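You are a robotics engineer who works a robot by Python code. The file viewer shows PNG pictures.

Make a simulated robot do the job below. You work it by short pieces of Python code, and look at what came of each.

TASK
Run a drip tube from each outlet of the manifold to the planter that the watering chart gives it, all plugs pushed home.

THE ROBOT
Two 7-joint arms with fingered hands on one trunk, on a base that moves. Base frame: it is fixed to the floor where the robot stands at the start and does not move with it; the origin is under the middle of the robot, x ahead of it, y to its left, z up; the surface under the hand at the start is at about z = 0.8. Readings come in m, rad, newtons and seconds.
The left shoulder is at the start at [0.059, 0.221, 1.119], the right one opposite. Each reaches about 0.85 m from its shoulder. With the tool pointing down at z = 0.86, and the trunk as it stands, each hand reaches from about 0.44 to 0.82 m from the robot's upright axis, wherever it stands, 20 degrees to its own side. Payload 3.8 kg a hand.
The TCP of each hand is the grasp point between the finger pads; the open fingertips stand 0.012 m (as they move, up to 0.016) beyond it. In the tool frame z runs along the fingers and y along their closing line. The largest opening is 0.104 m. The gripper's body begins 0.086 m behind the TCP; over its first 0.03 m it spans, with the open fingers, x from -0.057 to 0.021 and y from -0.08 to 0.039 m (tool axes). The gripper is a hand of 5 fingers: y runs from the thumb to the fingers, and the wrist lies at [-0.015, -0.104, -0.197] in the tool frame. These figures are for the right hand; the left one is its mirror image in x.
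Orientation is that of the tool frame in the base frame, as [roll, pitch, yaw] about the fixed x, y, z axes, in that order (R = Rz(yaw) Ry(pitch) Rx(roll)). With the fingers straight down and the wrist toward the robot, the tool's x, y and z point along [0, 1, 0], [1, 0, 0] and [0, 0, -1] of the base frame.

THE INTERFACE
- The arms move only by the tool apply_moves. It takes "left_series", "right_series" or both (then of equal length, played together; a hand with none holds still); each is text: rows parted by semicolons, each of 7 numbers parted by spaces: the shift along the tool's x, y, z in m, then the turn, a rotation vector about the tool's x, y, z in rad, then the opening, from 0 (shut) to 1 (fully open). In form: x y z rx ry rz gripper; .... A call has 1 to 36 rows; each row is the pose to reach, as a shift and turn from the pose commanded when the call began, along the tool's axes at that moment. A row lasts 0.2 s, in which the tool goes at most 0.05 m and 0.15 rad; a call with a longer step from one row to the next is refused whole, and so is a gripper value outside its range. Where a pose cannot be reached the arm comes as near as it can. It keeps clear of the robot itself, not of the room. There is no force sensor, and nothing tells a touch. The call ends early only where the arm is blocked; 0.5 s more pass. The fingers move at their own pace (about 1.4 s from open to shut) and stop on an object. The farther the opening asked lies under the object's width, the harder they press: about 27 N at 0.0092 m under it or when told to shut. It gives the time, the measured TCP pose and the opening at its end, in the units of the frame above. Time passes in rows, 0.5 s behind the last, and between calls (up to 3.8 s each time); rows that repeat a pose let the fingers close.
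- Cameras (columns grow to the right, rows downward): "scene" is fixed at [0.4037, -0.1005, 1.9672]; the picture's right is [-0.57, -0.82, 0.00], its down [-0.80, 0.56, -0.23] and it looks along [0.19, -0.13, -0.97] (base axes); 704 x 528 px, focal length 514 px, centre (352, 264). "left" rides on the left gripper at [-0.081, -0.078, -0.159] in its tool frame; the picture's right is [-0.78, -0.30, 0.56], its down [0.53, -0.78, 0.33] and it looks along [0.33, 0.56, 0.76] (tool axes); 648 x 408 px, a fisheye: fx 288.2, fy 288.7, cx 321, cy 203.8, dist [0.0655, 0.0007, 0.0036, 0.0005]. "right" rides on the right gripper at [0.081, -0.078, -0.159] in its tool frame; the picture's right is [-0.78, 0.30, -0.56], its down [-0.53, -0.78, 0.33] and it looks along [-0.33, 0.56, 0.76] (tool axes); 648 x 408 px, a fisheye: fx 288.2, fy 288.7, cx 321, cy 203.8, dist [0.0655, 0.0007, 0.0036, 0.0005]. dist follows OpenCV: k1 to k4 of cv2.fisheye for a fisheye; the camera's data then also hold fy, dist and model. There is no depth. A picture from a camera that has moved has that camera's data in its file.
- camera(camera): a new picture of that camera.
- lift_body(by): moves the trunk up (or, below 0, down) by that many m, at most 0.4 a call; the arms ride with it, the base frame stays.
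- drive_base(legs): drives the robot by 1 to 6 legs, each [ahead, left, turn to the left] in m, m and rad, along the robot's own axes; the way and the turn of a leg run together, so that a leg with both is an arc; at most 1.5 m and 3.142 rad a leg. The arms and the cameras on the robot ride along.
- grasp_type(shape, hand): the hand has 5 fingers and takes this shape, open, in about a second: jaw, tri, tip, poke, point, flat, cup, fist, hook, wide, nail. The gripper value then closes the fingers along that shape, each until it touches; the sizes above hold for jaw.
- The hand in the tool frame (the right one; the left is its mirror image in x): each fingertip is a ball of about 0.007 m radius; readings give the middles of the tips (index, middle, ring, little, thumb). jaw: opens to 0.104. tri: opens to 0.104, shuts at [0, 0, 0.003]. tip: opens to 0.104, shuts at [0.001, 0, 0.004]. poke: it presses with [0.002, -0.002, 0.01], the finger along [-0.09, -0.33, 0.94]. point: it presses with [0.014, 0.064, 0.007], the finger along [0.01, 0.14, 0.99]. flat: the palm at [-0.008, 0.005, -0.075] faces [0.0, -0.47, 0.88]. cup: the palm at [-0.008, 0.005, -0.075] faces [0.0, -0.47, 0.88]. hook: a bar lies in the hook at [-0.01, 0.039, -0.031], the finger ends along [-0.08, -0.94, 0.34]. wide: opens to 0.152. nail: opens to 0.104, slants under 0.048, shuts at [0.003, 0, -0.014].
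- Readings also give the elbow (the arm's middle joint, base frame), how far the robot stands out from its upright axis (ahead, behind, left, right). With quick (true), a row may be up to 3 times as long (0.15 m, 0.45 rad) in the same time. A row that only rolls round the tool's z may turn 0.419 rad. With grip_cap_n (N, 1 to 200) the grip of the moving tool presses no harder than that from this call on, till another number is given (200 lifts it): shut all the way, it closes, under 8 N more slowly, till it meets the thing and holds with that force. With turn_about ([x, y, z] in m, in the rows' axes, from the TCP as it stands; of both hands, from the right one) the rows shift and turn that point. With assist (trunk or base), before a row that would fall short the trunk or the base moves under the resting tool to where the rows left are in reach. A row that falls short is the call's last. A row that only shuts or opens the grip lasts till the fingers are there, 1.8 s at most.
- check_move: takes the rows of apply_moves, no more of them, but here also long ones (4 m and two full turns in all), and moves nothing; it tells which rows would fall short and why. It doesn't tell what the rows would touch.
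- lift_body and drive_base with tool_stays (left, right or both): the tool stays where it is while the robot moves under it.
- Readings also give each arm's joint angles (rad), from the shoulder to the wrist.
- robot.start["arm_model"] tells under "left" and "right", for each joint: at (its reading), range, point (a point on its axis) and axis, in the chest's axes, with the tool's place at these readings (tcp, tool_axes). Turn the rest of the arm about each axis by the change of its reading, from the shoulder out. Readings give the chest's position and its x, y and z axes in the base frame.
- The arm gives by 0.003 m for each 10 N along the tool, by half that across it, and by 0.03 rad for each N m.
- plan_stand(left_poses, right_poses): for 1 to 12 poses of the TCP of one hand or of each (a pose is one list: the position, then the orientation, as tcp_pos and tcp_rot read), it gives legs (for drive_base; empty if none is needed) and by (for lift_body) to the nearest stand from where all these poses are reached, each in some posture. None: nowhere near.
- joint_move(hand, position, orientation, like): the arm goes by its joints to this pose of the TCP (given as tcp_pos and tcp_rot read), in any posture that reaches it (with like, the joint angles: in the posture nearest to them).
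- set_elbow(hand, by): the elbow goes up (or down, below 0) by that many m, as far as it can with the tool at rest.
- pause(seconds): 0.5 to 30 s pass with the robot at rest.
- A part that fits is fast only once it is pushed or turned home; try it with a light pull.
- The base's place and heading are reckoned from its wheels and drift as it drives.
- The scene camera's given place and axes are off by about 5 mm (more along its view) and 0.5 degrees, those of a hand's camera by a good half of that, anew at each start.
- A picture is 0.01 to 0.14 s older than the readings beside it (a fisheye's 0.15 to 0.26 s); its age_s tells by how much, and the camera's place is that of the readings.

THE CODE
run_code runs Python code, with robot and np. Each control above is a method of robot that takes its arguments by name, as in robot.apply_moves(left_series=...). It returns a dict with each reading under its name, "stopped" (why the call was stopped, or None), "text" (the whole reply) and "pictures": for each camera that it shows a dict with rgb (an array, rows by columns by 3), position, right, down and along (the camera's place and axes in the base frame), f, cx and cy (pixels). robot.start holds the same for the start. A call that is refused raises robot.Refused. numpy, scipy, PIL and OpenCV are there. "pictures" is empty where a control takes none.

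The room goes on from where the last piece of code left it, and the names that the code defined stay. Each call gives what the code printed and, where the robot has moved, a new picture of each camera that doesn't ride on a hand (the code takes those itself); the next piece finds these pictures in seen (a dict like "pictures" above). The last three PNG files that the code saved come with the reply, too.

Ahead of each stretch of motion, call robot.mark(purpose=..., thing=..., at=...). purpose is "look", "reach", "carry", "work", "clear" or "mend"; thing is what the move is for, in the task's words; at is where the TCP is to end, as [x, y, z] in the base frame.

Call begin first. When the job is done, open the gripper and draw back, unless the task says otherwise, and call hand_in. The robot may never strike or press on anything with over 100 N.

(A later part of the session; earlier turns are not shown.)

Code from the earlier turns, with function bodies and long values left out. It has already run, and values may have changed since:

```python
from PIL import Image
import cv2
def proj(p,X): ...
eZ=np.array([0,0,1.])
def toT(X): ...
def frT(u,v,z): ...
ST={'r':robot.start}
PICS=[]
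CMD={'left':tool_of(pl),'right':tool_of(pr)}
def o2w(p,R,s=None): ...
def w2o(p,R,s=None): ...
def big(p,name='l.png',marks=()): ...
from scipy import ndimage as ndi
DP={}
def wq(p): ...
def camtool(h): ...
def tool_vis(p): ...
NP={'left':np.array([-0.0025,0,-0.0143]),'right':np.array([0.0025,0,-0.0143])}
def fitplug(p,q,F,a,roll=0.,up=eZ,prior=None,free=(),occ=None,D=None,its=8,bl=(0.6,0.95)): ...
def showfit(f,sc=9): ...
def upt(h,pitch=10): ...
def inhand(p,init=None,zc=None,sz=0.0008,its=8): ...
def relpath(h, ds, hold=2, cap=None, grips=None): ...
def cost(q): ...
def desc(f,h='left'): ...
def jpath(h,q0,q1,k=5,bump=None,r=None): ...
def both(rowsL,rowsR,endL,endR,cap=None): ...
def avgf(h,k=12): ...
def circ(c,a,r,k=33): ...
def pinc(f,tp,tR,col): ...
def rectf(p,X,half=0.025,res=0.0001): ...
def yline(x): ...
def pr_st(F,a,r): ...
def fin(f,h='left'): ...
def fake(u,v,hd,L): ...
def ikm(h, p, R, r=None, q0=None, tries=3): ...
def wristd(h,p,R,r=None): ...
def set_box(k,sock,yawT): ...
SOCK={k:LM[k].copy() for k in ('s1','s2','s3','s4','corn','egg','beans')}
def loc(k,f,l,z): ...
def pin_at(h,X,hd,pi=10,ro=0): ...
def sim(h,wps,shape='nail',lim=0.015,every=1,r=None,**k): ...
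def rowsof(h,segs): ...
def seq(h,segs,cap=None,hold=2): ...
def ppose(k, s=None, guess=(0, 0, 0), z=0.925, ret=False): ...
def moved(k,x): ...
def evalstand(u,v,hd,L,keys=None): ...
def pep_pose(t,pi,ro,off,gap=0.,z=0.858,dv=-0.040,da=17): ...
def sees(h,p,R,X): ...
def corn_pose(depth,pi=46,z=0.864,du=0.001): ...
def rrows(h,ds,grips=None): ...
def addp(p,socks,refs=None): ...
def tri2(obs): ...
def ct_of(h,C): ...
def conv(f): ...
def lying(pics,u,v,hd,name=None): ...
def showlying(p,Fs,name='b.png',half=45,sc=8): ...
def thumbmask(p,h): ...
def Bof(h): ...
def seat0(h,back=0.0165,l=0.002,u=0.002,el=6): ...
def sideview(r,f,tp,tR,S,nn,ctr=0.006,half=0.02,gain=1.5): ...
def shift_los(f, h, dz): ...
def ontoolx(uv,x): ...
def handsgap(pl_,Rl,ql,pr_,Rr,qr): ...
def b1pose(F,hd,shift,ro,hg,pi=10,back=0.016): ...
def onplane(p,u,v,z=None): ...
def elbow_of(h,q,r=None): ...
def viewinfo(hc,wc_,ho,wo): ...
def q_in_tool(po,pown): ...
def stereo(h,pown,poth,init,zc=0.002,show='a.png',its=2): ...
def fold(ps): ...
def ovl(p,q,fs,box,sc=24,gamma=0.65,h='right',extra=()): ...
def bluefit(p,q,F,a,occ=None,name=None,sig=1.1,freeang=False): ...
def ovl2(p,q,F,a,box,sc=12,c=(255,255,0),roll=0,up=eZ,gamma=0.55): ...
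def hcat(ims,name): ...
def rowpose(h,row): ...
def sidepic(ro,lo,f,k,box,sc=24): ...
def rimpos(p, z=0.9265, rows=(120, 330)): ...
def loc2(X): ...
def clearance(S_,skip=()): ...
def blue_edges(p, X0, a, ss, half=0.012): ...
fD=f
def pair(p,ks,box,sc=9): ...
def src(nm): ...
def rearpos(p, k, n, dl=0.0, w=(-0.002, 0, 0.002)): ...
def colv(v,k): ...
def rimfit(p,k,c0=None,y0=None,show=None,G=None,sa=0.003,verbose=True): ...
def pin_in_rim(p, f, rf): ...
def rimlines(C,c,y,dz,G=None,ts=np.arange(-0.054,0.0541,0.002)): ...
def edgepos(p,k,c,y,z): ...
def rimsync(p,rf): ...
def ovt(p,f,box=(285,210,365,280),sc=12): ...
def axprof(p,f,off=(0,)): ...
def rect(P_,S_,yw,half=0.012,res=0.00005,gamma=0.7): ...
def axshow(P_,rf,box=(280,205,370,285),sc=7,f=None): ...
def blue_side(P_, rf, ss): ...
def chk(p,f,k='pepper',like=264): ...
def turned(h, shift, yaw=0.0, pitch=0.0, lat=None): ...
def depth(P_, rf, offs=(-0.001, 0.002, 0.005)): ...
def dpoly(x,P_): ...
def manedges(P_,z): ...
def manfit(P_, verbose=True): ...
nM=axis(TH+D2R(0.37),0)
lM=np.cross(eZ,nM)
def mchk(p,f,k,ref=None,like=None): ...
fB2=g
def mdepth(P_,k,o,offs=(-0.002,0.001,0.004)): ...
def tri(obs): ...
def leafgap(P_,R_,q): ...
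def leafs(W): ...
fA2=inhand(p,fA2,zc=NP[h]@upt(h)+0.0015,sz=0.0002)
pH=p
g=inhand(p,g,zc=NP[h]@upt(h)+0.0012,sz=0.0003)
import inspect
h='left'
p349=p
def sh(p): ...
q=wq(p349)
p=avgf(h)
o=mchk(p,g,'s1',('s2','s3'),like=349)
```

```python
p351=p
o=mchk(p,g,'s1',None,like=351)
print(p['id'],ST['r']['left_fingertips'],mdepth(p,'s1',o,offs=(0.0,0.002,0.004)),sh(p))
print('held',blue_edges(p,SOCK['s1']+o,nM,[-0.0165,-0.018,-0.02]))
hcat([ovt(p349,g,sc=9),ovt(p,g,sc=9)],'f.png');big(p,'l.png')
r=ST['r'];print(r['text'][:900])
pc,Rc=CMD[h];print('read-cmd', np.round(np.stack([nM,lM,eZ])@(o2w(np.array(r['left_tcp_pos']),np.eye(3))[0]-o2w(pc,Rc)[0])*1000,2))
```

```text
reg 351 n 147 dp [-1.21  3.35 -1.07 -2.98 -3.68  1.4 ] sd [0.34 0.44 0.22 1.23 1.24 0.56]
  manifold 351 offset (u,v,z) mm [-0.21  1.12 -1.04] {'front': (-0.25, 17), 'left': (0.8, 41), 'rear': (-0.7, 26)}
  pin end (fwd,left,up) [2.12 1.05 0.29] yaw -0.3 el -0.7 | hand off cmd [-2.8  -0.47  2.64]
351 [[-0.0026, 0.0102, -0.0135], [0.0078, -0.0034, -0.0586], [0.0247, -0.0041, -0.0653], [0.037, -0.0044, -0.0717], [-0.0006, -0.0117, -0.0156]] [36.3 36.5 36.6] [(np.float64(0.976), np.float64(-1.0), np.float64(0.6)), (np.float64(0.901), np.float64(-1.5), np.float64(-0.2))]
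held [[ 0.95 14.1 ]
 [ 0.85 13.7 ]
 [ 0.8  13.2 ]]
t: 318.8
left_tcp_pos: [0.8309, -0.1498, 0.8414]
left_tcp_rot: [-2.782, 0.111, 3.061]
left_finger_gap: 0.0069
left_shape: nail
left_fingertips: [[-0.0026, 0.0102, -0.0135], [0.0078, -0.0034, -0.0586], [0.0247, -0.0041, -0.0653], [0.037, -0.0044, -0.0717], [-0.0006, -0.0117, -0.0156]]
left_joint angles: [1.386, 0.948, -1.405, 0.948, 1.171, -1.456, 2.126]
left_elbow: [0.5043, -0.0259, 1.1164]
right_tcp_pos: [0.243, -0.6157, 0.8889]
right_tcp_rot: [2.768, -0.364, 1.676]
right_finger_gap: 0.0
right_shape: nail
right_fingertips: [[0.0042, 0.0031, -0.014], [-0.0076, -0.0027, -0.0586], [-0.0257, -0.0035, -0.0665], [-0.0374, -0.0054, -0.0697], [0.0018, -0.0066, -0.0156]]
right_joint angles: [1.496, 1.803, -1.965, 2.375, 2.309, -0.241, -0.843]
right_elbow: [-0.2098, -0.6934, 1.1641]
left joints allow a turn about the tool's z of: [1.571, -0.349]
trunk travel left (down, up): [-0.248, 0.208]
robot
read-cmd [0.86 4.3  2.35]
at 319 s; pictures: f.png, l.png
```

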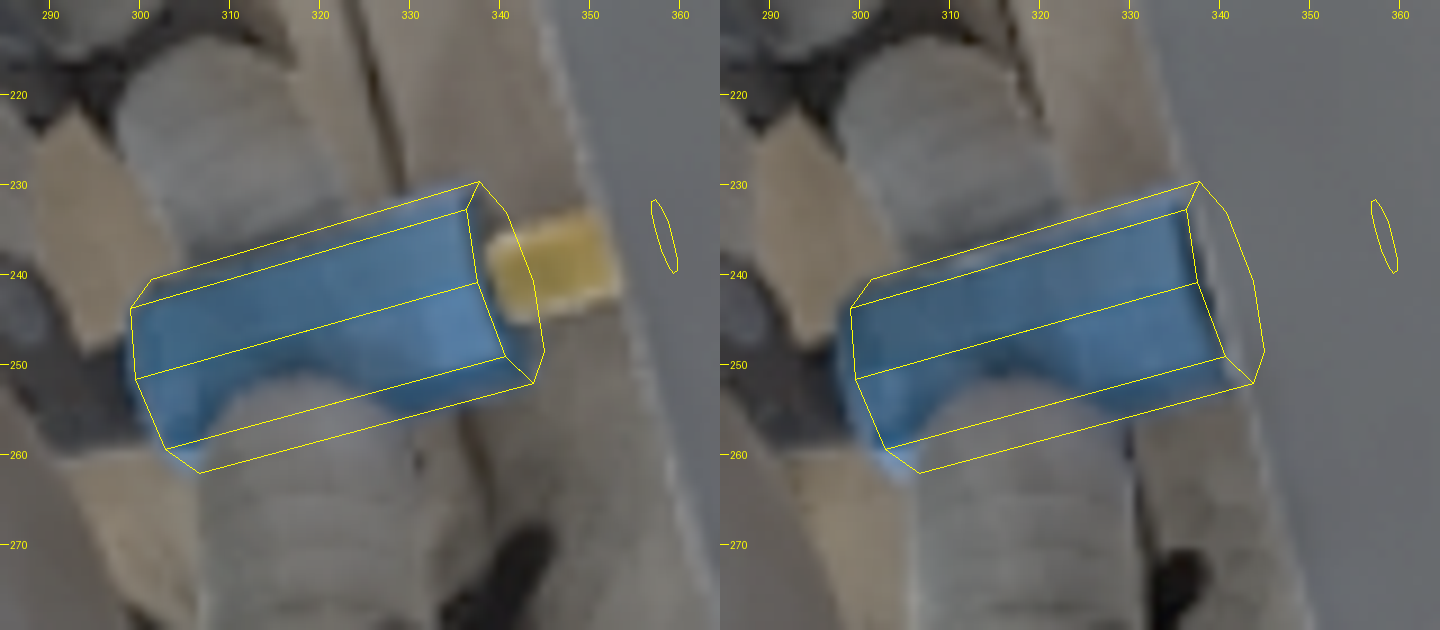

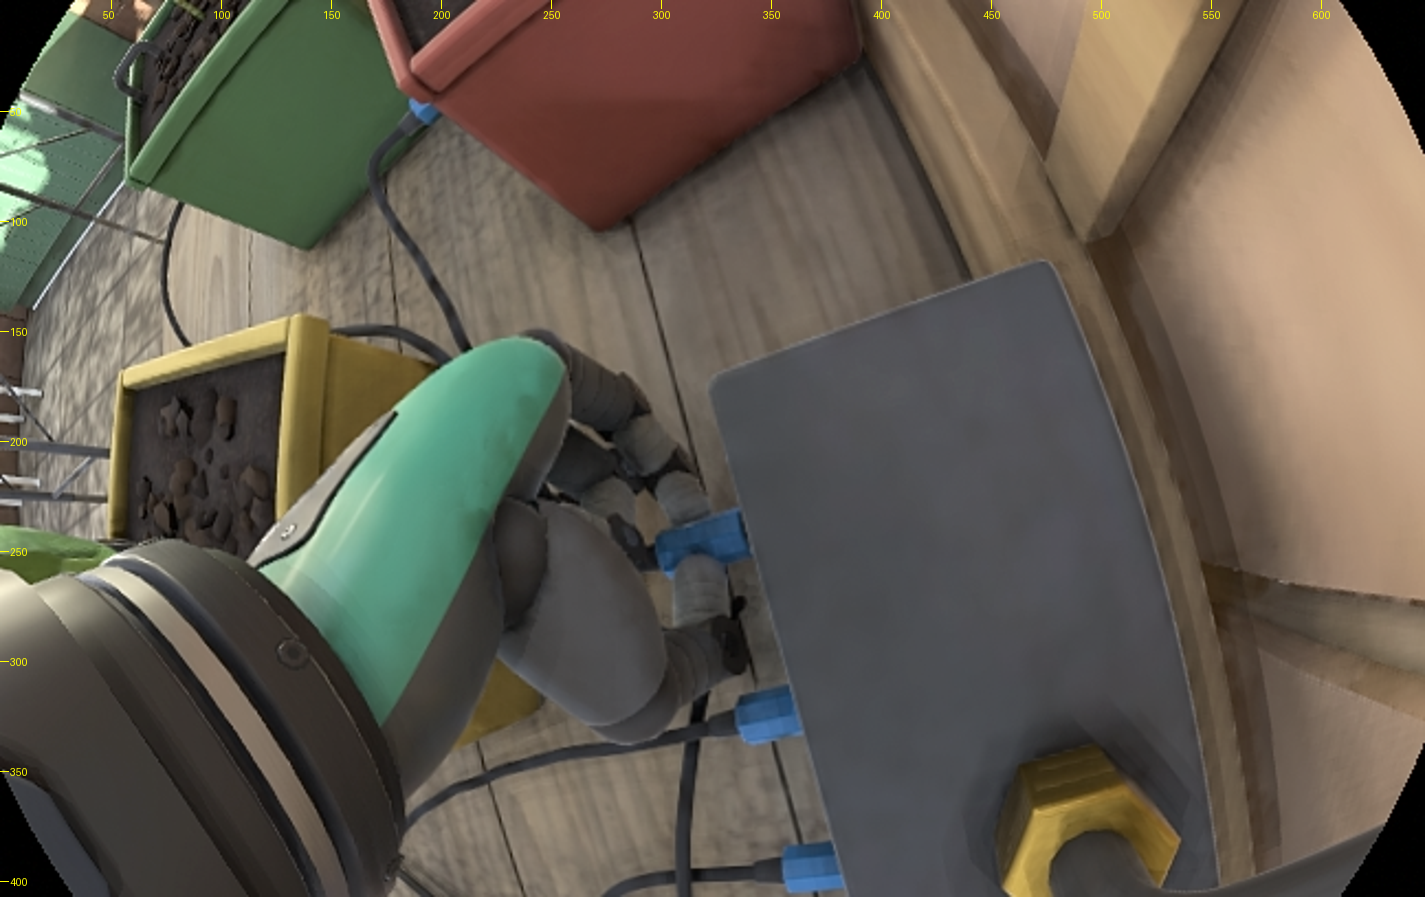

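```python
pr=avgf('right',16);big(pr,'r.png')
qr=wq(pr);print(toT(qr['position']),[np.round(proj(qr,(SOCK[k]-nM*0.015)[None]),1) for k in ('s1','s2','s3','s4')])
print({k:(np.round(v,4) if not isinstance(v,dict) and np.size(v)<5 else None) for k,v in fA2.items() if k in('F','a','back','tip','roll')})
```

```text
[ 0.2992 -0.5189  1.0261] [array([[194.2,  38.9]]), array([[206.1,  43.4]]), array([[218.9,  48.3]]), array([[232.7,  53.8]])]
{'F': array([-0.0203, -0.0016, -0.0133]), 'a': array([-0.9894, -0.0228,  0.1431]), 'roll': np.float64(-0.086), 'back': np.float64(0.0178), 'tip': array([-0.0317, -0.0018, -0.0117])}
at 323 s; pictures: r.png
```

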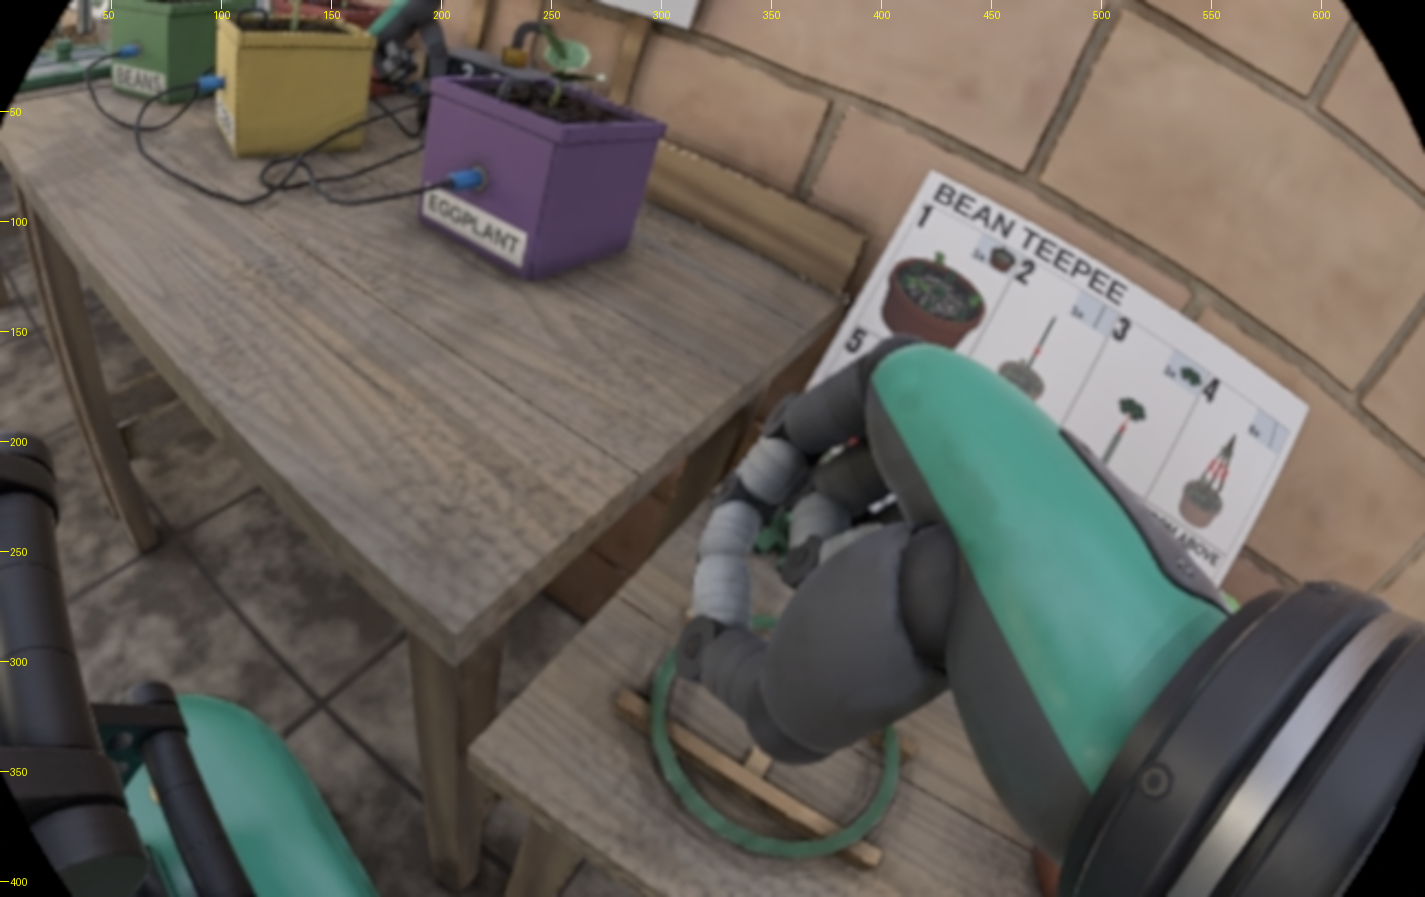

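```python
print(fA2['p']['id'], type(PICS), len(PICS))
ids=[i for i in range(fA2['p']['id']-2,352)]
for i in ids:
    P_=PICS[i];print(i,P_['cam'],'f32' in P_,np.round(toT(wq(P_)['position']),3) if P_['cam']!='scene' else '')
```

```text
339 <class 'list'> 353
337 right True [ 0.299 -0.519  1.026]
338 scene True 
339 left True [0.855 0.117 1.082]
340 right True [ 0.297 -0.522  1.027]
341 left False [0.881 0.117 1.03 ]
342 left True [0.881 0.117 1.03 ]
343 scene True 
344 left True [0.88  0.114 1.03 ]
345 scene True 
346 right True [ 0.3   -0.519  1.026]
347 scene False 
348 left False [0.89  0.127 1.029]
349 left True [0.889 0.123 1.029]
350 left False [0.897 0.127 1.027]
351 left True [0.896 0.124 1.028]
at 323 s; pictures: none, as the robot has not moved
```

```python
tp,tR=tool_vis(p349);upw=tR.T@eZ;print('world up in tool',upw)
def rep(f): 
    print('     tip height over pinch',round((f['tip']-NP[h])@upw*1000,2),'mid',round((f['F']-f['a']*0.016-NP[h])@upw*1000,2),'world el',round(np.degrees(np.arcsin(f['a']@upw)),1),'dist F',round(np.linalg.norm(f['F']-camtool(h)['position'])*1000,1))
rep(fA2);rep(g)
for i,ini in ((339,fA2),(342,g),(344,g)):
    for zc in (0.0005,0.0015,0.0025):
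        f=inhand(PICS[i],init=ini,zc=NP[h]@upt(h)+zc,sz=0.0003,its=10);rep(f)
hcat([ovt(PICS[339],fA2,sc=9),ovt(pH,g,sc=9)],'f.png')
```

```text
world up in tool [-0.1057 -0.353  -0.9296]
     tip height over pinch 1.3 mid 1.86 world el -1.2 dist F 179.0
     tip height over pinch 1.11 mid 1.43 world el -0.6 dist F 179.3
  inhand 339: pinch->axis(l,u) [-0.7  0.7] back 17.4 yaw -0.8 el 1.0 roll -5 tip(f,l,u) [28.9 -1.1  1.2] cost 0.253
     tip height over pinch -0.16 mid 0.82 world el -2.0 dist F 180.4
  inhand 339: pinch->axis(l,u) [-1.2  1.6] back 17.8 yaw -1.5 el 2.1 roll -5 tip(f,l,u) [29.3 -1.9  2.7] cost 0.247
     tip height over pinch 1.48 mid 1.88 world el -0.8 dist F 178.9
  inhand 339: pinch->axis(l,u) [-1.8  2.7] back 18.1 yaw -1.1 el 1.9 roll -6 tip(f,l,u) [29.5 -2.4  3.7] cost 0.248
     tip height over pinch 2.59 mid 3.15 world el -1.2 dist F 177.7
  inhand 342: pinch->axis(l,u) [-0.5  0.6] back 16.9 yaw -10.3 el -2.0 roll -4 tip(f,l,u) [27.9 -5.6 -0.3] cost 0.245
     tip height over pinch 0.08 mid 0.77 world el -1.4 dist F 180.2
  inhand 342: pinch->axis(l,u) [-1.1  1.8] back 17.2 yaw -10.1 el -1.8 roll -3 tip(f,l,u) [28.2 -6.1  0.9] cost 0.245
     tip height over pinch 1.36 mid 2.02 world el -1.4 dist F 178.9
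  inhand 342: pinch->axis(l,u) [-1.5  2.6] back 17.5 yaw -10.0 el -1.6 roll -3 tip(f,l,u) [28.4 -6.5  1.8] cost 0.246
     tip height over pinch 2.37 mid 2.97 world el -1.3 dist F 177.9
  inhand 344: pinch->axis(l,u) [-0.5  0.6] back 16.9 yaw -10.4 el -1.6 roll -4 tip(f,l,u) [27.9 -5.6 -0.2] cost 0.264
     tip height over pinch 0.17 mid 0.68 world el -1.1 dist F 180.2
  inhand 344: pinch->axis(l,u) [-0.9  1.6] back 17.3 yaw -10.7 el -1.2 roll -4 tip(f,l,u) [28.2 -6.2  1. ] cost 0.264
     tip height over pinch 1.48 mid 1.78 world el -0.6 dist F 178.9
  inhand 344: pinch->axis(l,u) [-1.4  2.6] back 17.7 yaw -10.5 el -0.8 roll -3 tip(f,l,u) [28.5 -6.8  2.2] cost 0.264
     tip height over pinch 2.86 mid 2.97 world el -0.2 dist F 177.6
at 323 s; pictures: f.png
```

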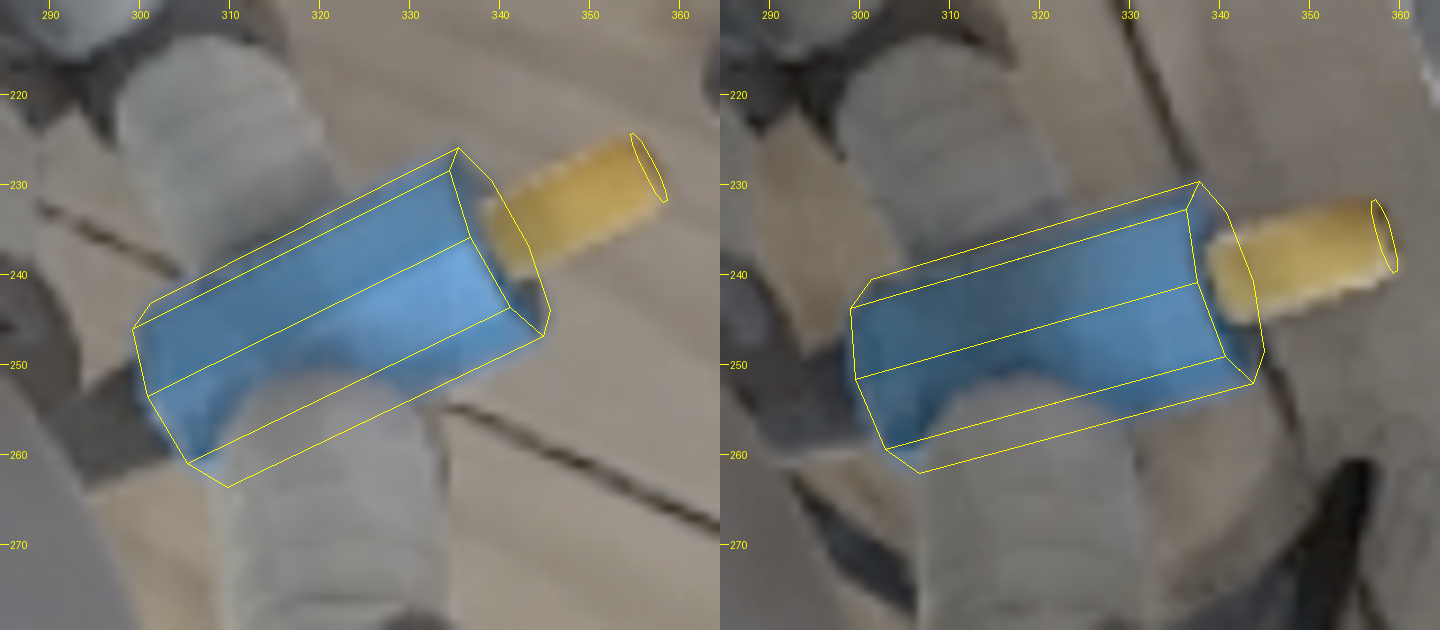

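```python
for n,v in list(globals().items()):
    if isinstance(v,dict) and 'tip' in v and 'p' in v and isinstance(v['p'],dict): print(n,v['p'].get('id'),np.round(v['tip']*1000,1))
for i in range(200,337):
    P_=PICS[i]
    if P_['cam']=='left' and 'f32' in P_:
        c=toT(wq(P_)['position'])
        if c[0]>0.86 and c[1]<0.2: print(i,P_['stand'],np.round(c,4),i in DP,P_['read'].get('left_finger_gap'))
```

```text
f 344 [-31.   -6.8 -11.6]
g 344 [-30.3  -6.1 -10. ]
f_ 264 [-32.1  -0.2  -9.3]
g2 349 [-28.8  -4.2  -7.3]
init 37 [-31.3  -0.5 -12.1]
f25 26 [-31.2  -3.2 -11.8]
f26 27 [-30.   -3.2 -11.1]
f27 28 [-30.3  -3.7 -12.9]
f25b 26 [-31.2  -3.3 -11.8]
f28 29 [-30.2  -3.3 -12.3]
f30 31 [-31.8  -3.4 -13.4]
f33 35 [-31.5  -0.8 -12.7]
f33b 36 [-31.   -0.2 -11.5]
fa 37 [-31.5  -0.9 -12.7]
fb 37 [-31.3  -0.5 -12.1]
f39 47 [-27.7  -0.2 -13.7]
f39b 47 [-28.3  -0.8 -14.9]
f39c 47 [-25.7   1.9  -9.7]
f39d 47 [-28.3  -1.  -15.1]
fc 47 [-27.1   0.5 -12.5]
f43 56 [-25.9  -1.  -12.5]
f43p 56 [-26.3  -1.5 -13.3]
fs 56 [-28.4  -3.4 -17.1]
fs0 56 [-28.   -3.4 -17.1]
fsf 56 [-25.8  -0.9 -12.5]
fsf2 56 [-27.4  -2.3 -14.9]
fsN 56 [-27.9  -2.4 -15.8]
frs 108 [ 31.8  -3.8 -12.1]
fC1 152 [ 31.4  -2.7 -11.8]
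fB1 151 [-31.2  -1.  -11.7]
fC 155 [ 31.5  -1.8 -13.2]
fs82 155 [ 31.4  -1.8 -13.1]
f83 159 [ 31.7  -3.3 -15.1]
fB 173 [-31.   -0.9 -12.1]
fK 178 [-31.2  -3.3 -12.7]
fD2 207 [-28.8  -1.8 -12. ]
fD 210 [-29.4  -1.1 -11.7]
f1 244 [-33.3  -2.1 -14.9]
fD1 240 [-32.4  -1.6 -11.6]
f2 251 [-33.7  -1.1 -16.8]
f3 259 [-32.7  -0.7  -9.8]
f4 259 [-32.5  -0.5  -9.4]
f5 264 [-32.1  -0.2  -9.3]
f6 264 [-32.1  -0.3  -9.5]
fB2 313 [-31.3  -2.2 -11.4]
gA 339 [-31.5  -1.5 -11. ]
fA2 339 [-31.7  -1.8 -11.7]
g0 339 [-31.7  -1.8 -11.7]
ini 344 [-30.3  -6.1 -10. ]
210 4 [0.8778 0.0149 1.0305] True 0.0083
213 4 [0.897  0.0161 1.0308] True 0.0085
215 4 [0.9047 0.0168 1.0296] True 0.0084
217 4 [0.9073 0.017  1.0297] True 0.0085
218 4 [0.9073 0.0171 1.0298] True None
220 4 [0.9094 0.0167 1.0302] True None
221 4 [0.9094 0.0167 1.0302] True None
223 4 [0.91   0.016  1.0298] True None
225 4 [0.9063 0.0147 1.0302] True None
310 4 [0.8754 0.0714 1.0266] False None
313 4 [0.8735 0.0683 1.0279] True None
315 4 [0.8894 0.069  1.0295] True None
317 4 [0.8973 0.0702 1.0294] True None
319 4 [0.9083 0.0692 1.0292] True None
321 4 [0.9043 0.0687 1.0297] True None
at 323 s; pictures: none, as the robot has not moved
```

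```python
def mchk2(p,f,k,refs=()):
    tp,tR=tool_vis(p);o=manfit(p);B=np.stack([nM,lM,eZ]);e=B@(tp+tR@f['tip']-SOCK[k]-o);e0=B@(tp+tR@f['tip']-SOCK[k]);aa=B@tR@f['a']
    print(f"  {p['id']} pin end {np.round(e*1000,2)} raw {np.round(e0*1000,2)} yaw {np.degrees(np.arctan2(aa[1],aa[0])):.1f} el {np.degrees(np.arcsin(aa[2])):.1f} mdepth {mdepth(p,k,o)}")
    for r in refs:
        try: print('     ref',r,blue_edges(p,SOCK[r]+o,nM,[-0.017,-0.02,-0.023])[:,0],mdepth(p,r,o))
        except Exception as ex: pass
for i in (313,315,317,319,321): mchk2(PICS[i],fB2,'s2',('s2','s3','s4') if i>316 else ('s3','s4'))
for i in (210,213,215,217,223,225): mchk2(PICS[i],fD,'s3',('s3','s4') if i>213 else ('s4',))
for i in (344,349,351): mchk2(PICS[i],g,'s1',('s2','s3'))
```

```text
manifold 313 offset (u,v,z) mm [-0.51  0.74 -0.6 ] {'front': (0.35, 31), 'left': (0.3, 40), 'rear': (-0.9, 31)}
  313 pin end [-18.84   0.36  -0.54] raw [-19.34   1.1   -1.14] yaw 1.5 el 1.6 mdepth [39.3 36.8 37.2]
     ref s3 [0.05 0.12 0.25] [24.8 24.7 24.7]
     ref s4 [-0.48 -0.4  -0.2 ] [24.7 24.7 24.7]
  manifold 315 offset (u,v,z) mm [-0.13  1.46 -0.43] {'front': (-0.05, 30), 'left': (1.15, 41), 'rear': (-0.35, 34)}
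  315 pin end [-3.49 -0.2   0.86] raw [-3.61  1.26  0.43] yaw 1.6 el 1.5 mdepth [26.2 39.4 39.2]
     ref s3 [-0.23 -0.2  -0.18] [25.  24.8 24.8]
     ref s4 [-1.18 -1.1  -0.98] [24.8 24.7 24.4]
  manifold 317 offset (u,v,z) mm [-0.16  1.78 -0.54] {'front': (-0.1, 27), 'left': (1.4, 41), 'rear': (-0.4, 34)}
  317 pin end [4.75 0.64 0.81] raw [4.61 2.43 0.27] yaw 1.6 el 1.6 mdepth [33.9 33.8 33.5]
     ref s2 [-0.25  0.55  1.62] [33.9 33.8 33.5]
     ref s3 [-0.55 -0.53 -0.4 ] [25.1 24.9 24.8]
     ref s4 [-1.3  -1.23 -1.18] [24.8 24.8 24.3]
  manifold 319 offset (u,v,z) mm [-0.29  1.16 -0.57] {'front': (-0.03, 16), 'left': (0.75, 41), 'rear': (-0.5, 34)}
  319 pin end [15.58  0.68  0.76] raw [15.3   1.85  0.19] yaw 1.8 el 1.6 mdepth [24.8 24.8 24.5]
     ref s2 [2.45 2.3  1.45] [24.8 24.8 24.5]
     ref s3 [-0.93 -0.4  -0.28] [25.1 25.  24.9]
     ref s4 [-1.2  -1.   -0.93] [24.8 24.7 24.4]
  manifold 321 offset (u,v,z) mm [-0.14  1.47 -0.65] {'front': (-0.2, 18), 'left': (1.0, 41), 'rear': (-0.4, 34)}
  321 pin end [11.97 -0.75  1.23] raw [11.84  0.72  0.57] yaw 1.5 el 1.7 mdepth [25.6 25.2 24.8]
     ref s2 [ 1.2   0.62 -0.3 ] [25.6 25.2 24.8]
     ref s3 [-0.55 -0.45 -0.45] [25.1 25.1 24.8]
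     ref s4 [-1.38 -1.1  -1.1 ] [24.9 24.8 24.5]
  manifold 210 offset (u,v,z) mm [-0.34  0.75  0.17] {'front': (0.22, 40), 'left': (1.0, 9), 'rear': (-0.4, 27), 'right': (-0.6, 41)}
  210 pin end [-14.57   0.47   0.77] raw [-14.91   1.22   0.94] yaw 0.9 el -2.2 mdepth [35.1 32.6 31. ]
     ref s4 [0.65 0.55 0.5 ] [24.5 24.6 24.7]
  manifold 213 offset (u,v,z) mm [ 0.12  1.18 -0.02] {'front': (-0.4, 39), 'left': (1.25, 22), 'rear': (-0.15, 29), 'right': (-1.1, 41)}
  213 pin end [5.23 0.36 1.  ] raw [5.36 1.54 0.97] yaw 1.0 el -1.8 mdepth [33.3 33.6 33.4]
     ref s4 [0.47 0.4  0.7 ] [24.6 24.7 24.6]
  manifold 215 offset (u,v,z) mm [-0.25  0.84  0.03] {'front': (0.05, 32), 'left': (0.95, 27), 'rear': (-0.45, 30), 'right': (-0.75, 37)}
  215 pin end [13.05  1.75 -0.15] raw [12.8   2.59 -0.12] yaw 1.3 el -1.9 mdepth [27.8 29.  29.5]
     ref s3 [4.25 4.6  4.35] [27.8 29.  29.5]
     ref s4 [0.4  0.3  0.47] [24.4 24.7 24.6]
  manifold 217 offset (u,v,z) mm [ 0.24  1.34 -0.02] {'front': (-0.4, 29), 'left': (1.37, 26), 'rear': (0.1, 31), 'right': (-1.3, 36)}
  217 pin end [15.19  1.05 -0.01] raw [15.44  2.39 -0.02] yaw 1.5 el -1.8 mdepth [26.9 27.2 27.6]
     ref s3 [3.67 3.47 2.92] [26.9 27.2 27.6]
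     ref s4 [0.42 0.47 0.12] [24.4 24.5 24.6]
  manifold 223 offset (u,v,z) mm [-0.08  0.86 -0.03] {'front': (-0.15, 29), 'left': (0.9, 29), 'rear': (-0.3, 31), 'right': (-0.8, 35)}
  223 pin end [18.18  0.76  0.11] raw [18.1   1.61  0.08] yaw 1.4 el -1.8 mdepth [24.4 24.7 25. ]
     ref s3 [3.22 2.42 0.9 ] [24.4 24.7 25. ]
     ref s4 [0.37 0.57 0.02] [24.4 24.6 24.6]
  manifold 225 offset (u,v,z) mm [-0.24  0.66  0.11] {'front': (-0.0, 31), 'left': (0.9, 27), 'rear': (-0.48, 30), 'right': (-0.5, 41)}
  225 pin end [15.24 -0.5   0.28] raw [15.01  0.16  0.4 ] yaw 1.1 el -1.7 mdepth [24.5 24.5 24.3]
     ref s3 [ 1.77  1.05 -0.65] [24.5 24.5 24.3]
     ref s4 [0.37 0.65 0.17] [24.4 24.5 24.6]
  manifold 344 offset (u,v,z) mm [-0.28  1.22 -0.72] {'front': (0.05, 20), 'left': (0.95, 41), 'rear': (-0.7, 24)}
  344 pin end [-12.15  -4.83   2.31] raw [-12.42  -3.61   1.6 ] yaw -7.6 el -0.6 mdepth [33.9 32.  32.2]
     ref s2 [-1.45 -1.45 -1.55] [25.9 25.8 25.4]
     ref s3 [-0.4  -0.35 -0.3 ] [24.9 24.7 24.6]
  manifold 349 offset (u,v,z) mm [-0.21  1.11 -0.85] {'front': (-0.13, 16), 'left': (0.85, 41), 'rear': (-0.65, 26)}
  349 pin end [-4.14  0.35  1.2 ] raw [-4.34  1.47  0.34] yaw -0.5 el -0.6 mdepth [28.  25.8 31.7]
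     ref s2 [-1.18 -1.3  -1.3 ] [26.  25.8 25.5]
     ref s3 [-0.6  -0.7  -0.58] [25.  24.9 24.9]
  manifold 351 offset (u,v,z) mm [-0.21  1.12 -1.04] {'front': (-0.25, 17), 'left': (0.8, 41), 'rear': (-0.7, 26)}
  351 pin end [2.12 1.05 0.29] raw [ 1.92  2.17 -0.75] yaw -0.3 el -0.7 mdepth [36.2 36.3 36.6]
     ref s2 [-1.25 -1.58 -1.8 ] [26.2 25.9 25.5]
at 323 s; pictures: none, as the robot has not moved
```

```python
robot.mark(purpose='mend',thing='line the plug up again with outlet 1',at=[float(x) for x in w2o(o2w(*CMD[h])[0]-nM*0.007,np.eye(3))[0]])
relpath(h,[-nM*0.005,-nM*0.009-lM*0.0005+eZ*0.0005,-nM*0.0072-lM*0.0006+eZ*0.0006],hold=2)
p=avgf(h);o=mchk(p,g,'s1',None,like=351);mchk2(p,g,'s1',('s2','s3'));print(sh(p))
print('held',blue_edges(p,SOCK['s1']+o,nM,[-0.0165,-0.018,-0.02,-0.022]))
hcat([ovt(p349,g,sc=9),ovt(p,g,sc=9)],'f.png')
```

```text
pic 353 rows 5 t 323.7 stopped None gap 0.0068 tips [-0.0049, 0.0091, -0.0132] [-0.0009, -0.0138, -0.0164] []
  q [1.379, 0.972, -1.4, 0.995, 1.169, -1.459, 2.145] elbowT [0.4829 0.1449 1.1171]
reg 354 n 142 dp [-0.24  3.55 -0.28 -3.84 -1.55 -0.43] sd [0.35 0.43 0.21 1.2  1.26 0.54]
  manifold 354 offset (u,v,z) mm [-0.31  0.88 -0.88] {'front': (-0.05, 17), 'left': (0.6, 41), 'rear': (-0.75, 26)}
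  pin end (fwd,left,up) [-1.99 -0.48  0.  ] yaw -0.4 el -0.7 | hand off cmd [ 0.3  -1.32  1.72]
  manifold 354 offset (u,v,z) mm [-0.31  0.88 -0.88] {'front': (-0.05, 17), 'left': (0.6, 41), 'rear': (-0.75, 26)}
  354 pin end [-1.99 -0.48  0.  ] raw [-2.29  0.4  -0.88] yaw -0.4 el -0.7 mdepth [39.4 23.2 39.4]
     ref s2 [-1.3  -1.78 -1.7 ] [26.1 25.7 25.2]
     ref s3 [-0.88 -0.85 -0.55] [25.  25.  24.8]
[(np.float64(0.935), np.float64(-1.2), np.float64(1.1)), (np.float64(0.969), np.float64(-1.1), np.float64(0.9))]
held [[-1.38 13.75]
 [-1.3  13.5 ]
 [-1.2  13.5 ]
 [-1.13 13.45]]
at 324 s; pictures: scene, f.png
```

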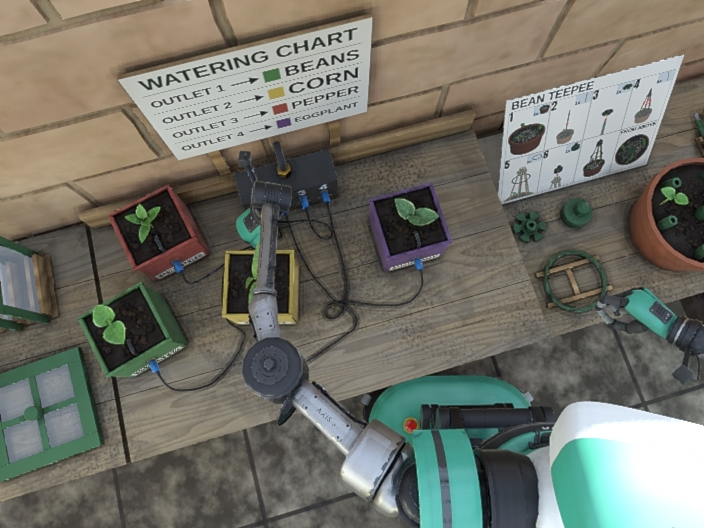

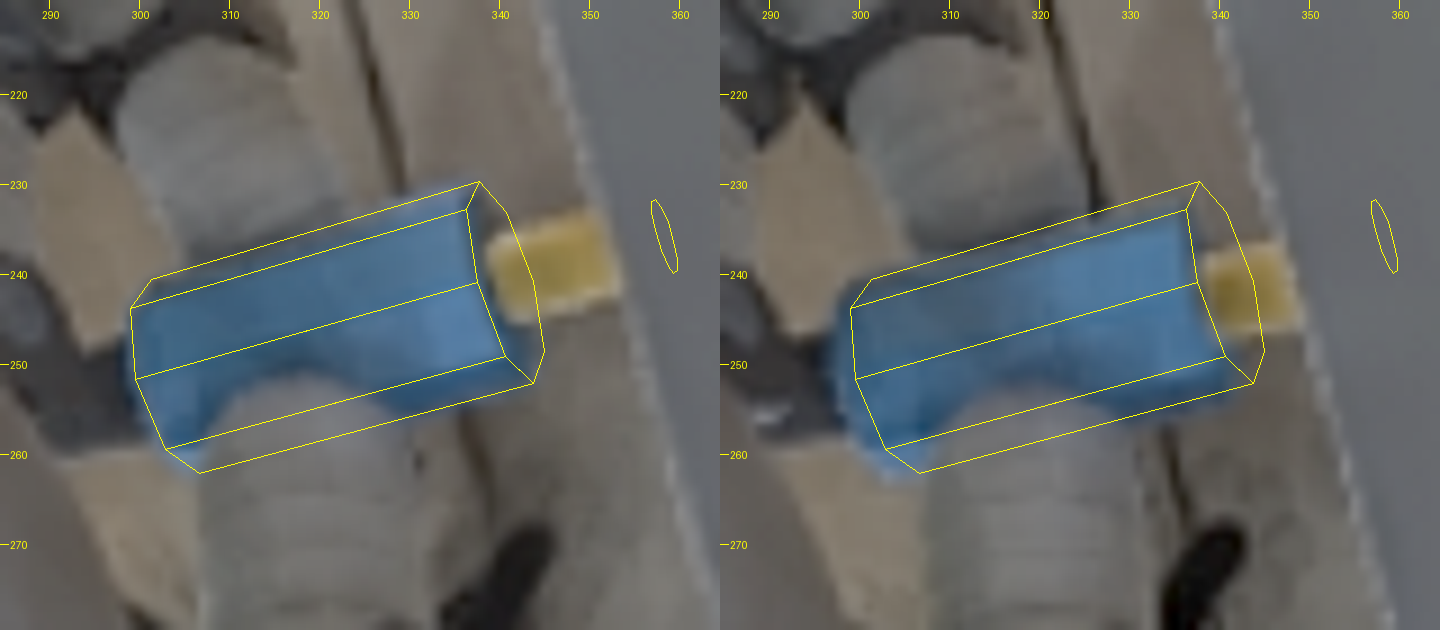

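```python
p354=p
def inhand2(p,f0,o,zc=0.0015,sz=0.0004,its=14):
    q=camtool(h);up=upt(h);m=np.zeros((408,648),np.uint8)
    c=frT(0.8955,0.0549,0.899)+o;e=np.array([c-nM*0.0375+lM*s for s in np.linspace(0.02,0.11,30)]+[c+nM*0.03+lM*s for s in np.linspace(0.11,0.02,30)])
    cv2.fillPoly(m,[np.round(proj(wq(p),e)).astype(np.int32)],1);occ=thumbmask(p,h)|ndi.binary_dilation(m>0,iterations=2)
    def prior(F,a,r):
        s=(NP[h]-F)@a;return [((F+a*s-NP[h])@up-zc)/sz]
    f=fitplug(p,q,f0['F'],f0['a'],f0['roll'],up=up,prior=prior,occ=occ,its=its);fin(f,h)
    print('  ',p['id'],desc(f,h)[:120],'cost',round(f['cost'],3));rep(f);return f
o=manfit(p349);ga=inhand2(p349,g,o);mchk2(p349,ga,'s1')
o=manfit(p354);gb=inhand2(p354,g,o);gb=inhand2(p354,gb,o);mchk2(p354,gb,'s1')
A=showfit(ga);B=showfit(gb);im=Image.new('RGB',(max(A.width,B.width),A.height+B.height));im.paste(A,(0,0));im.paste(B,(0,A.height));im.save('f.png')
for i in (341,348,350,353): print(i,PICS[i]['read'].get('left_fingertips'),PICS[i]['read'].get('left_finger_gap'))
```

```text
manifold 349 offset (u,v,z) mm [-0.21  1.11 -0.85] {'front': (-0.13, 16), 'left': (0.85, 41), 'rear': (-0.65, 26)}
   349 id 349 axis(l,u) [-0.9  1.3] back 16.8 yaw -8.8 el -2.9 roll -2 tip [27.9 -5.2 -0.1] tipsmid [  0.    0.  -14.5] idx [   cost 0.178
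     tip height over pinch 0.13 mid 1.51 world el -2.9 dist F 179.9
  manifold 349 offset (u,v,z) mm [-0.21  1.11 -0.85] {'front': (-0.13, 16), 'left': (0.85, 41), 'rear': (-0.65, 26)}
  349 pin end [-4.53  0.82  0.21] raw [-4.73  1.93 -0.64] yaw 0.6 el -2.9 mdepth [28.  25.8 31.7]
  manifold 354 offset (u,v,z) mm [-0.31  0.88 -0.88] {'front': (-0.05, 17), 'left': (0.6, 41), 'rear': (-0.75, 26)}
   354 id 354 axis(l,u) [-1.1  1.6] back 15.4 yaw -10.7 el -7.5 roll -4 tip [26.2 -6.1 -1.9] tipsmid [  0.    0.  -14.5] idx [  cost 0.165
     tip height over pinch -1.16 mid 1.94 world el -6.5 dist F 180.8
   354 id 354 axis(l,u) [-1.1  1.6] back 15.4 yaw -10.8 el -7.5 roll -4 tip [26.2 -6.1 -1.9] tipsmid [  0.    0.  -14.5] idx [  cost 0.165
     tip height over pinch -1.13 mid 1.94 world el -6.4 dist F 180.8
  manifold 354 offset (u,v,z) mm [-0.31  0.88 -0.88] {'front': (-0.05, 17), 'left': (0.6, 41), 'rear': (-0.75, 26)}
  354 pin end [-3.82 -1.72 -2.25] raw [-4.12 -0.83 -3.12] yaw -2.8 el -6.4 mdepth [39.4 23.2 39.4]
341 [[-0.0026, 0.0102, -0.0135], [0.0078, -0.0034, -0.0586], [0.0247, -0.0041, -0.0653], [0.037, -0.0044, -0.0717], [-0.0006, -0.0117, -0.0156]] 0.0069
348 [[-0.0026, 0.0102, -0.0135], [0.0078, -0.0034, -0.0586], [0.0247, -0.0041, -0.0653], [0.037, -0.0044, -0.0717], [-0.0006, -0.0117, -0.0156]] 0.0069
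350 [[-0.0026, 0.0102, -0.0135], [0.0078, -0.0034, -0.0586], [0.0247, -0.0041, -0.0653], [0.037, -0.0044, -0.0717], [-0.0006, -0.0117, -0.0156]] 0.0069
353 [[-0.0049, 0.0091, -0.0132], [0.0078, -0.0034, -0.0586], [0.025, -0.0041, -0.0656], [0.037, -0.0044, -0.0717], [-0.0009, -0.0138, -0.0164]] 0.0068
at 324 s; pictures: f.png
```

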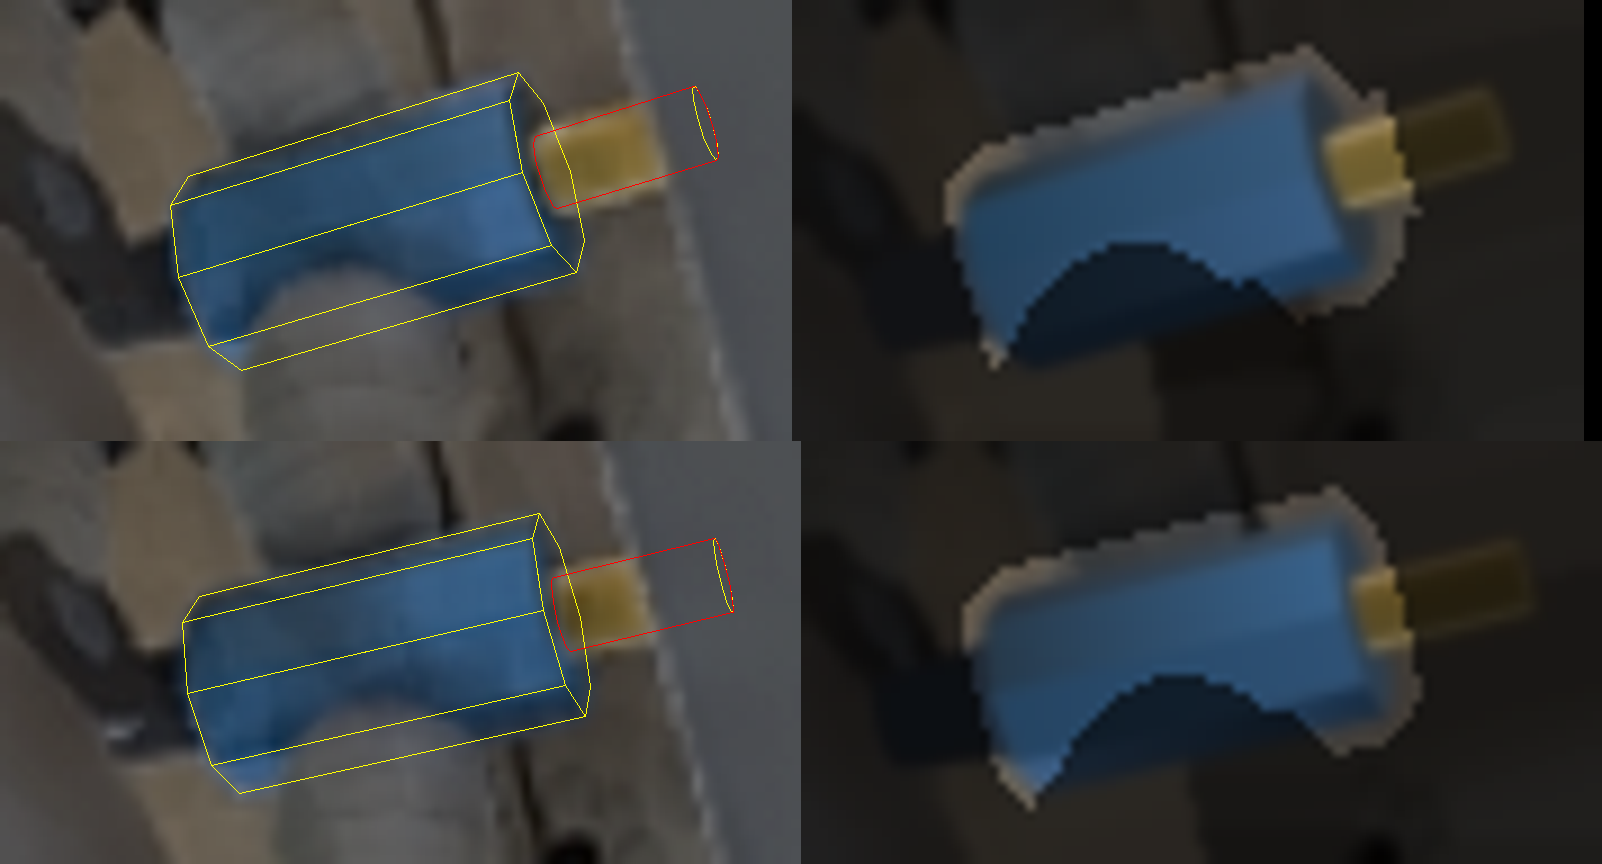

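```python
def manmask(p,o):
    m=np.zeros((408,648),np.uint8);c=frT(0.8955,0.0549,0.899)+o;e=np.array([c-nM*0.0375+lM*s for s in np.linspace(0.02,0.11,30)]+[c+nM*0.03+lM*s for s in np.linspace(0.11,0.02,30)])
    cv2.fillPoly(m,[np.round(proj(wq(p),e)).astype(np.int32)],1);return ndi.binary_dilation(m>0,iterations=2)
def inhand3(p,f0,m,zc=0.0015,sz=0.0004,its=14):
    q=camtool(h);up=upt(h);occ=thumbmask(p,h)|m
    def prior(F,a,r):
        s=(NP[h]-F)@a;return [((F+a*s-NP[h])@up-zc)/sz]
    f=fitplug(p,q,f0['F'],f0['a'],f0['roll'],up=up,prior=prior,occ=occ,its=its);fin(f,h)
    print('  ',p['id'],desc(f,h)[:84],'cost',round(f['cost'],3),'sd',np.round(f['sd']*1000,2));rep(f);return f
m349=manmask(p349,manfit(p349,False));m354=manmask(p354,manfit(p354,False))
for i in (342,344):
    for m in (m349,m354): inhand3(PICS[i],g,m)
for m in (m349,m354): inhand3(PICS[339],fA2,m)
inhand3(p349,g,m354)
def enhc(p,box=(292,224,364,270),sc=14):
    a=p['f32'][box[1]:box[3],box[0]:box[2]];a=(a/np.percentile(a,99.5)).clip(0,1)**0.9*255
    return Image.fromarray(a.astype(np.uint8)).resize((a.shape[1]*sc//2*1,a.shape[0]*sc//2*1),Image.LANCZOS)
ims=[enhc(P_,sc=22) for P_ in (pH,p349,p351,p354)]
im=Image.new('RGB',(ims[0].width*2,ims[0].height*2))
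for k,I_ in enumerate(ims): im.paste(I_,((k%2)*I_.width,(k//2)*I_.height))
im.save('f.png')
```

```text
342 id 342 axis(l,u) [-1.1  1.5] back 16.8 yaw -9.1 el -2.9 roll -3 tip [27.9 -5.5  0.1] cost 0.223 sd [0.15 0.41 0.17 0.35 0.22 0.17]
     tip height over pinch 0.42 mid 1.74 world el -2.7 dist F 179.6
   342 id 342 axis(l,u) [-1.   1.3] back 16.6 yaw -8.5 el -3.5 roll -3 tip [27.7 -5.2 -0.4] cost 0.223 sd [0.14 0.4  0.18 0.31 0.19 0.17]
     tip height over pinch -0.12 mid 1.58 world el -3.5 dist F 180.1
   344 id 344 axis(l,u) [-1.1  1.7] back 17.1 yaw -9.8 el -1.8 roll -2 tip [28.1 -5.9  0.8] cost 0.245 sd [0.15 0.39 0.16 0.33 0.22 0.17]
     tip height over pinch 1.26 mid 1.98 world el -1.5 dist F 179.0
   344 id 344 axis(l,u) [-1.   1.5] back 16.9 yaw -9.4 el -2.6 roll -4 tip [27.9 -5.7  0.2] cost 0.239 sd [0.17 0.44 0.19 0.35 0.25 0.19]
     tip height over pinch 0.57 mid 1.7 world el -2.4 dist F 179.6
   339 id 339 axis(l,u) [-1.1  1.4] back 17.5 yaw -0.8 el 0.9 roll -5 tip [29.  -1.5  1.9]  cost 0.211 sd [0.1  0.34 0.19 0.22 0.17 0.12]
     tip height over pinch 0.63 mid 1.67 world el -2.2 dist F 179.6
   339 id 339 axis(l,u) [-1.1  1.4] back 17.5 yaw -1.0 el 1.2 roll -4 tip [29.  -1.6  2. ]  cost 0.215 sd [0.14 0.4  0.21 0.26 0.19 0.12]
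     tip height over pinch 0.78 mid 1.67 world el -1.9 dist F 179.5
   349 id 349 axis(l,u) [-0.9  1.4] back 16.8 yaw -8.5 el -2.9 roll -2 tip [27.9 -5.1 -0. ] cost 0.178 sd [0.16 0.45 0.18 0.35 0.19 0.19]
     tip height over pinch 0.18 mid 1.59 world el -2.9 dist F 179.9
at 324 s; pictures: f.png
```

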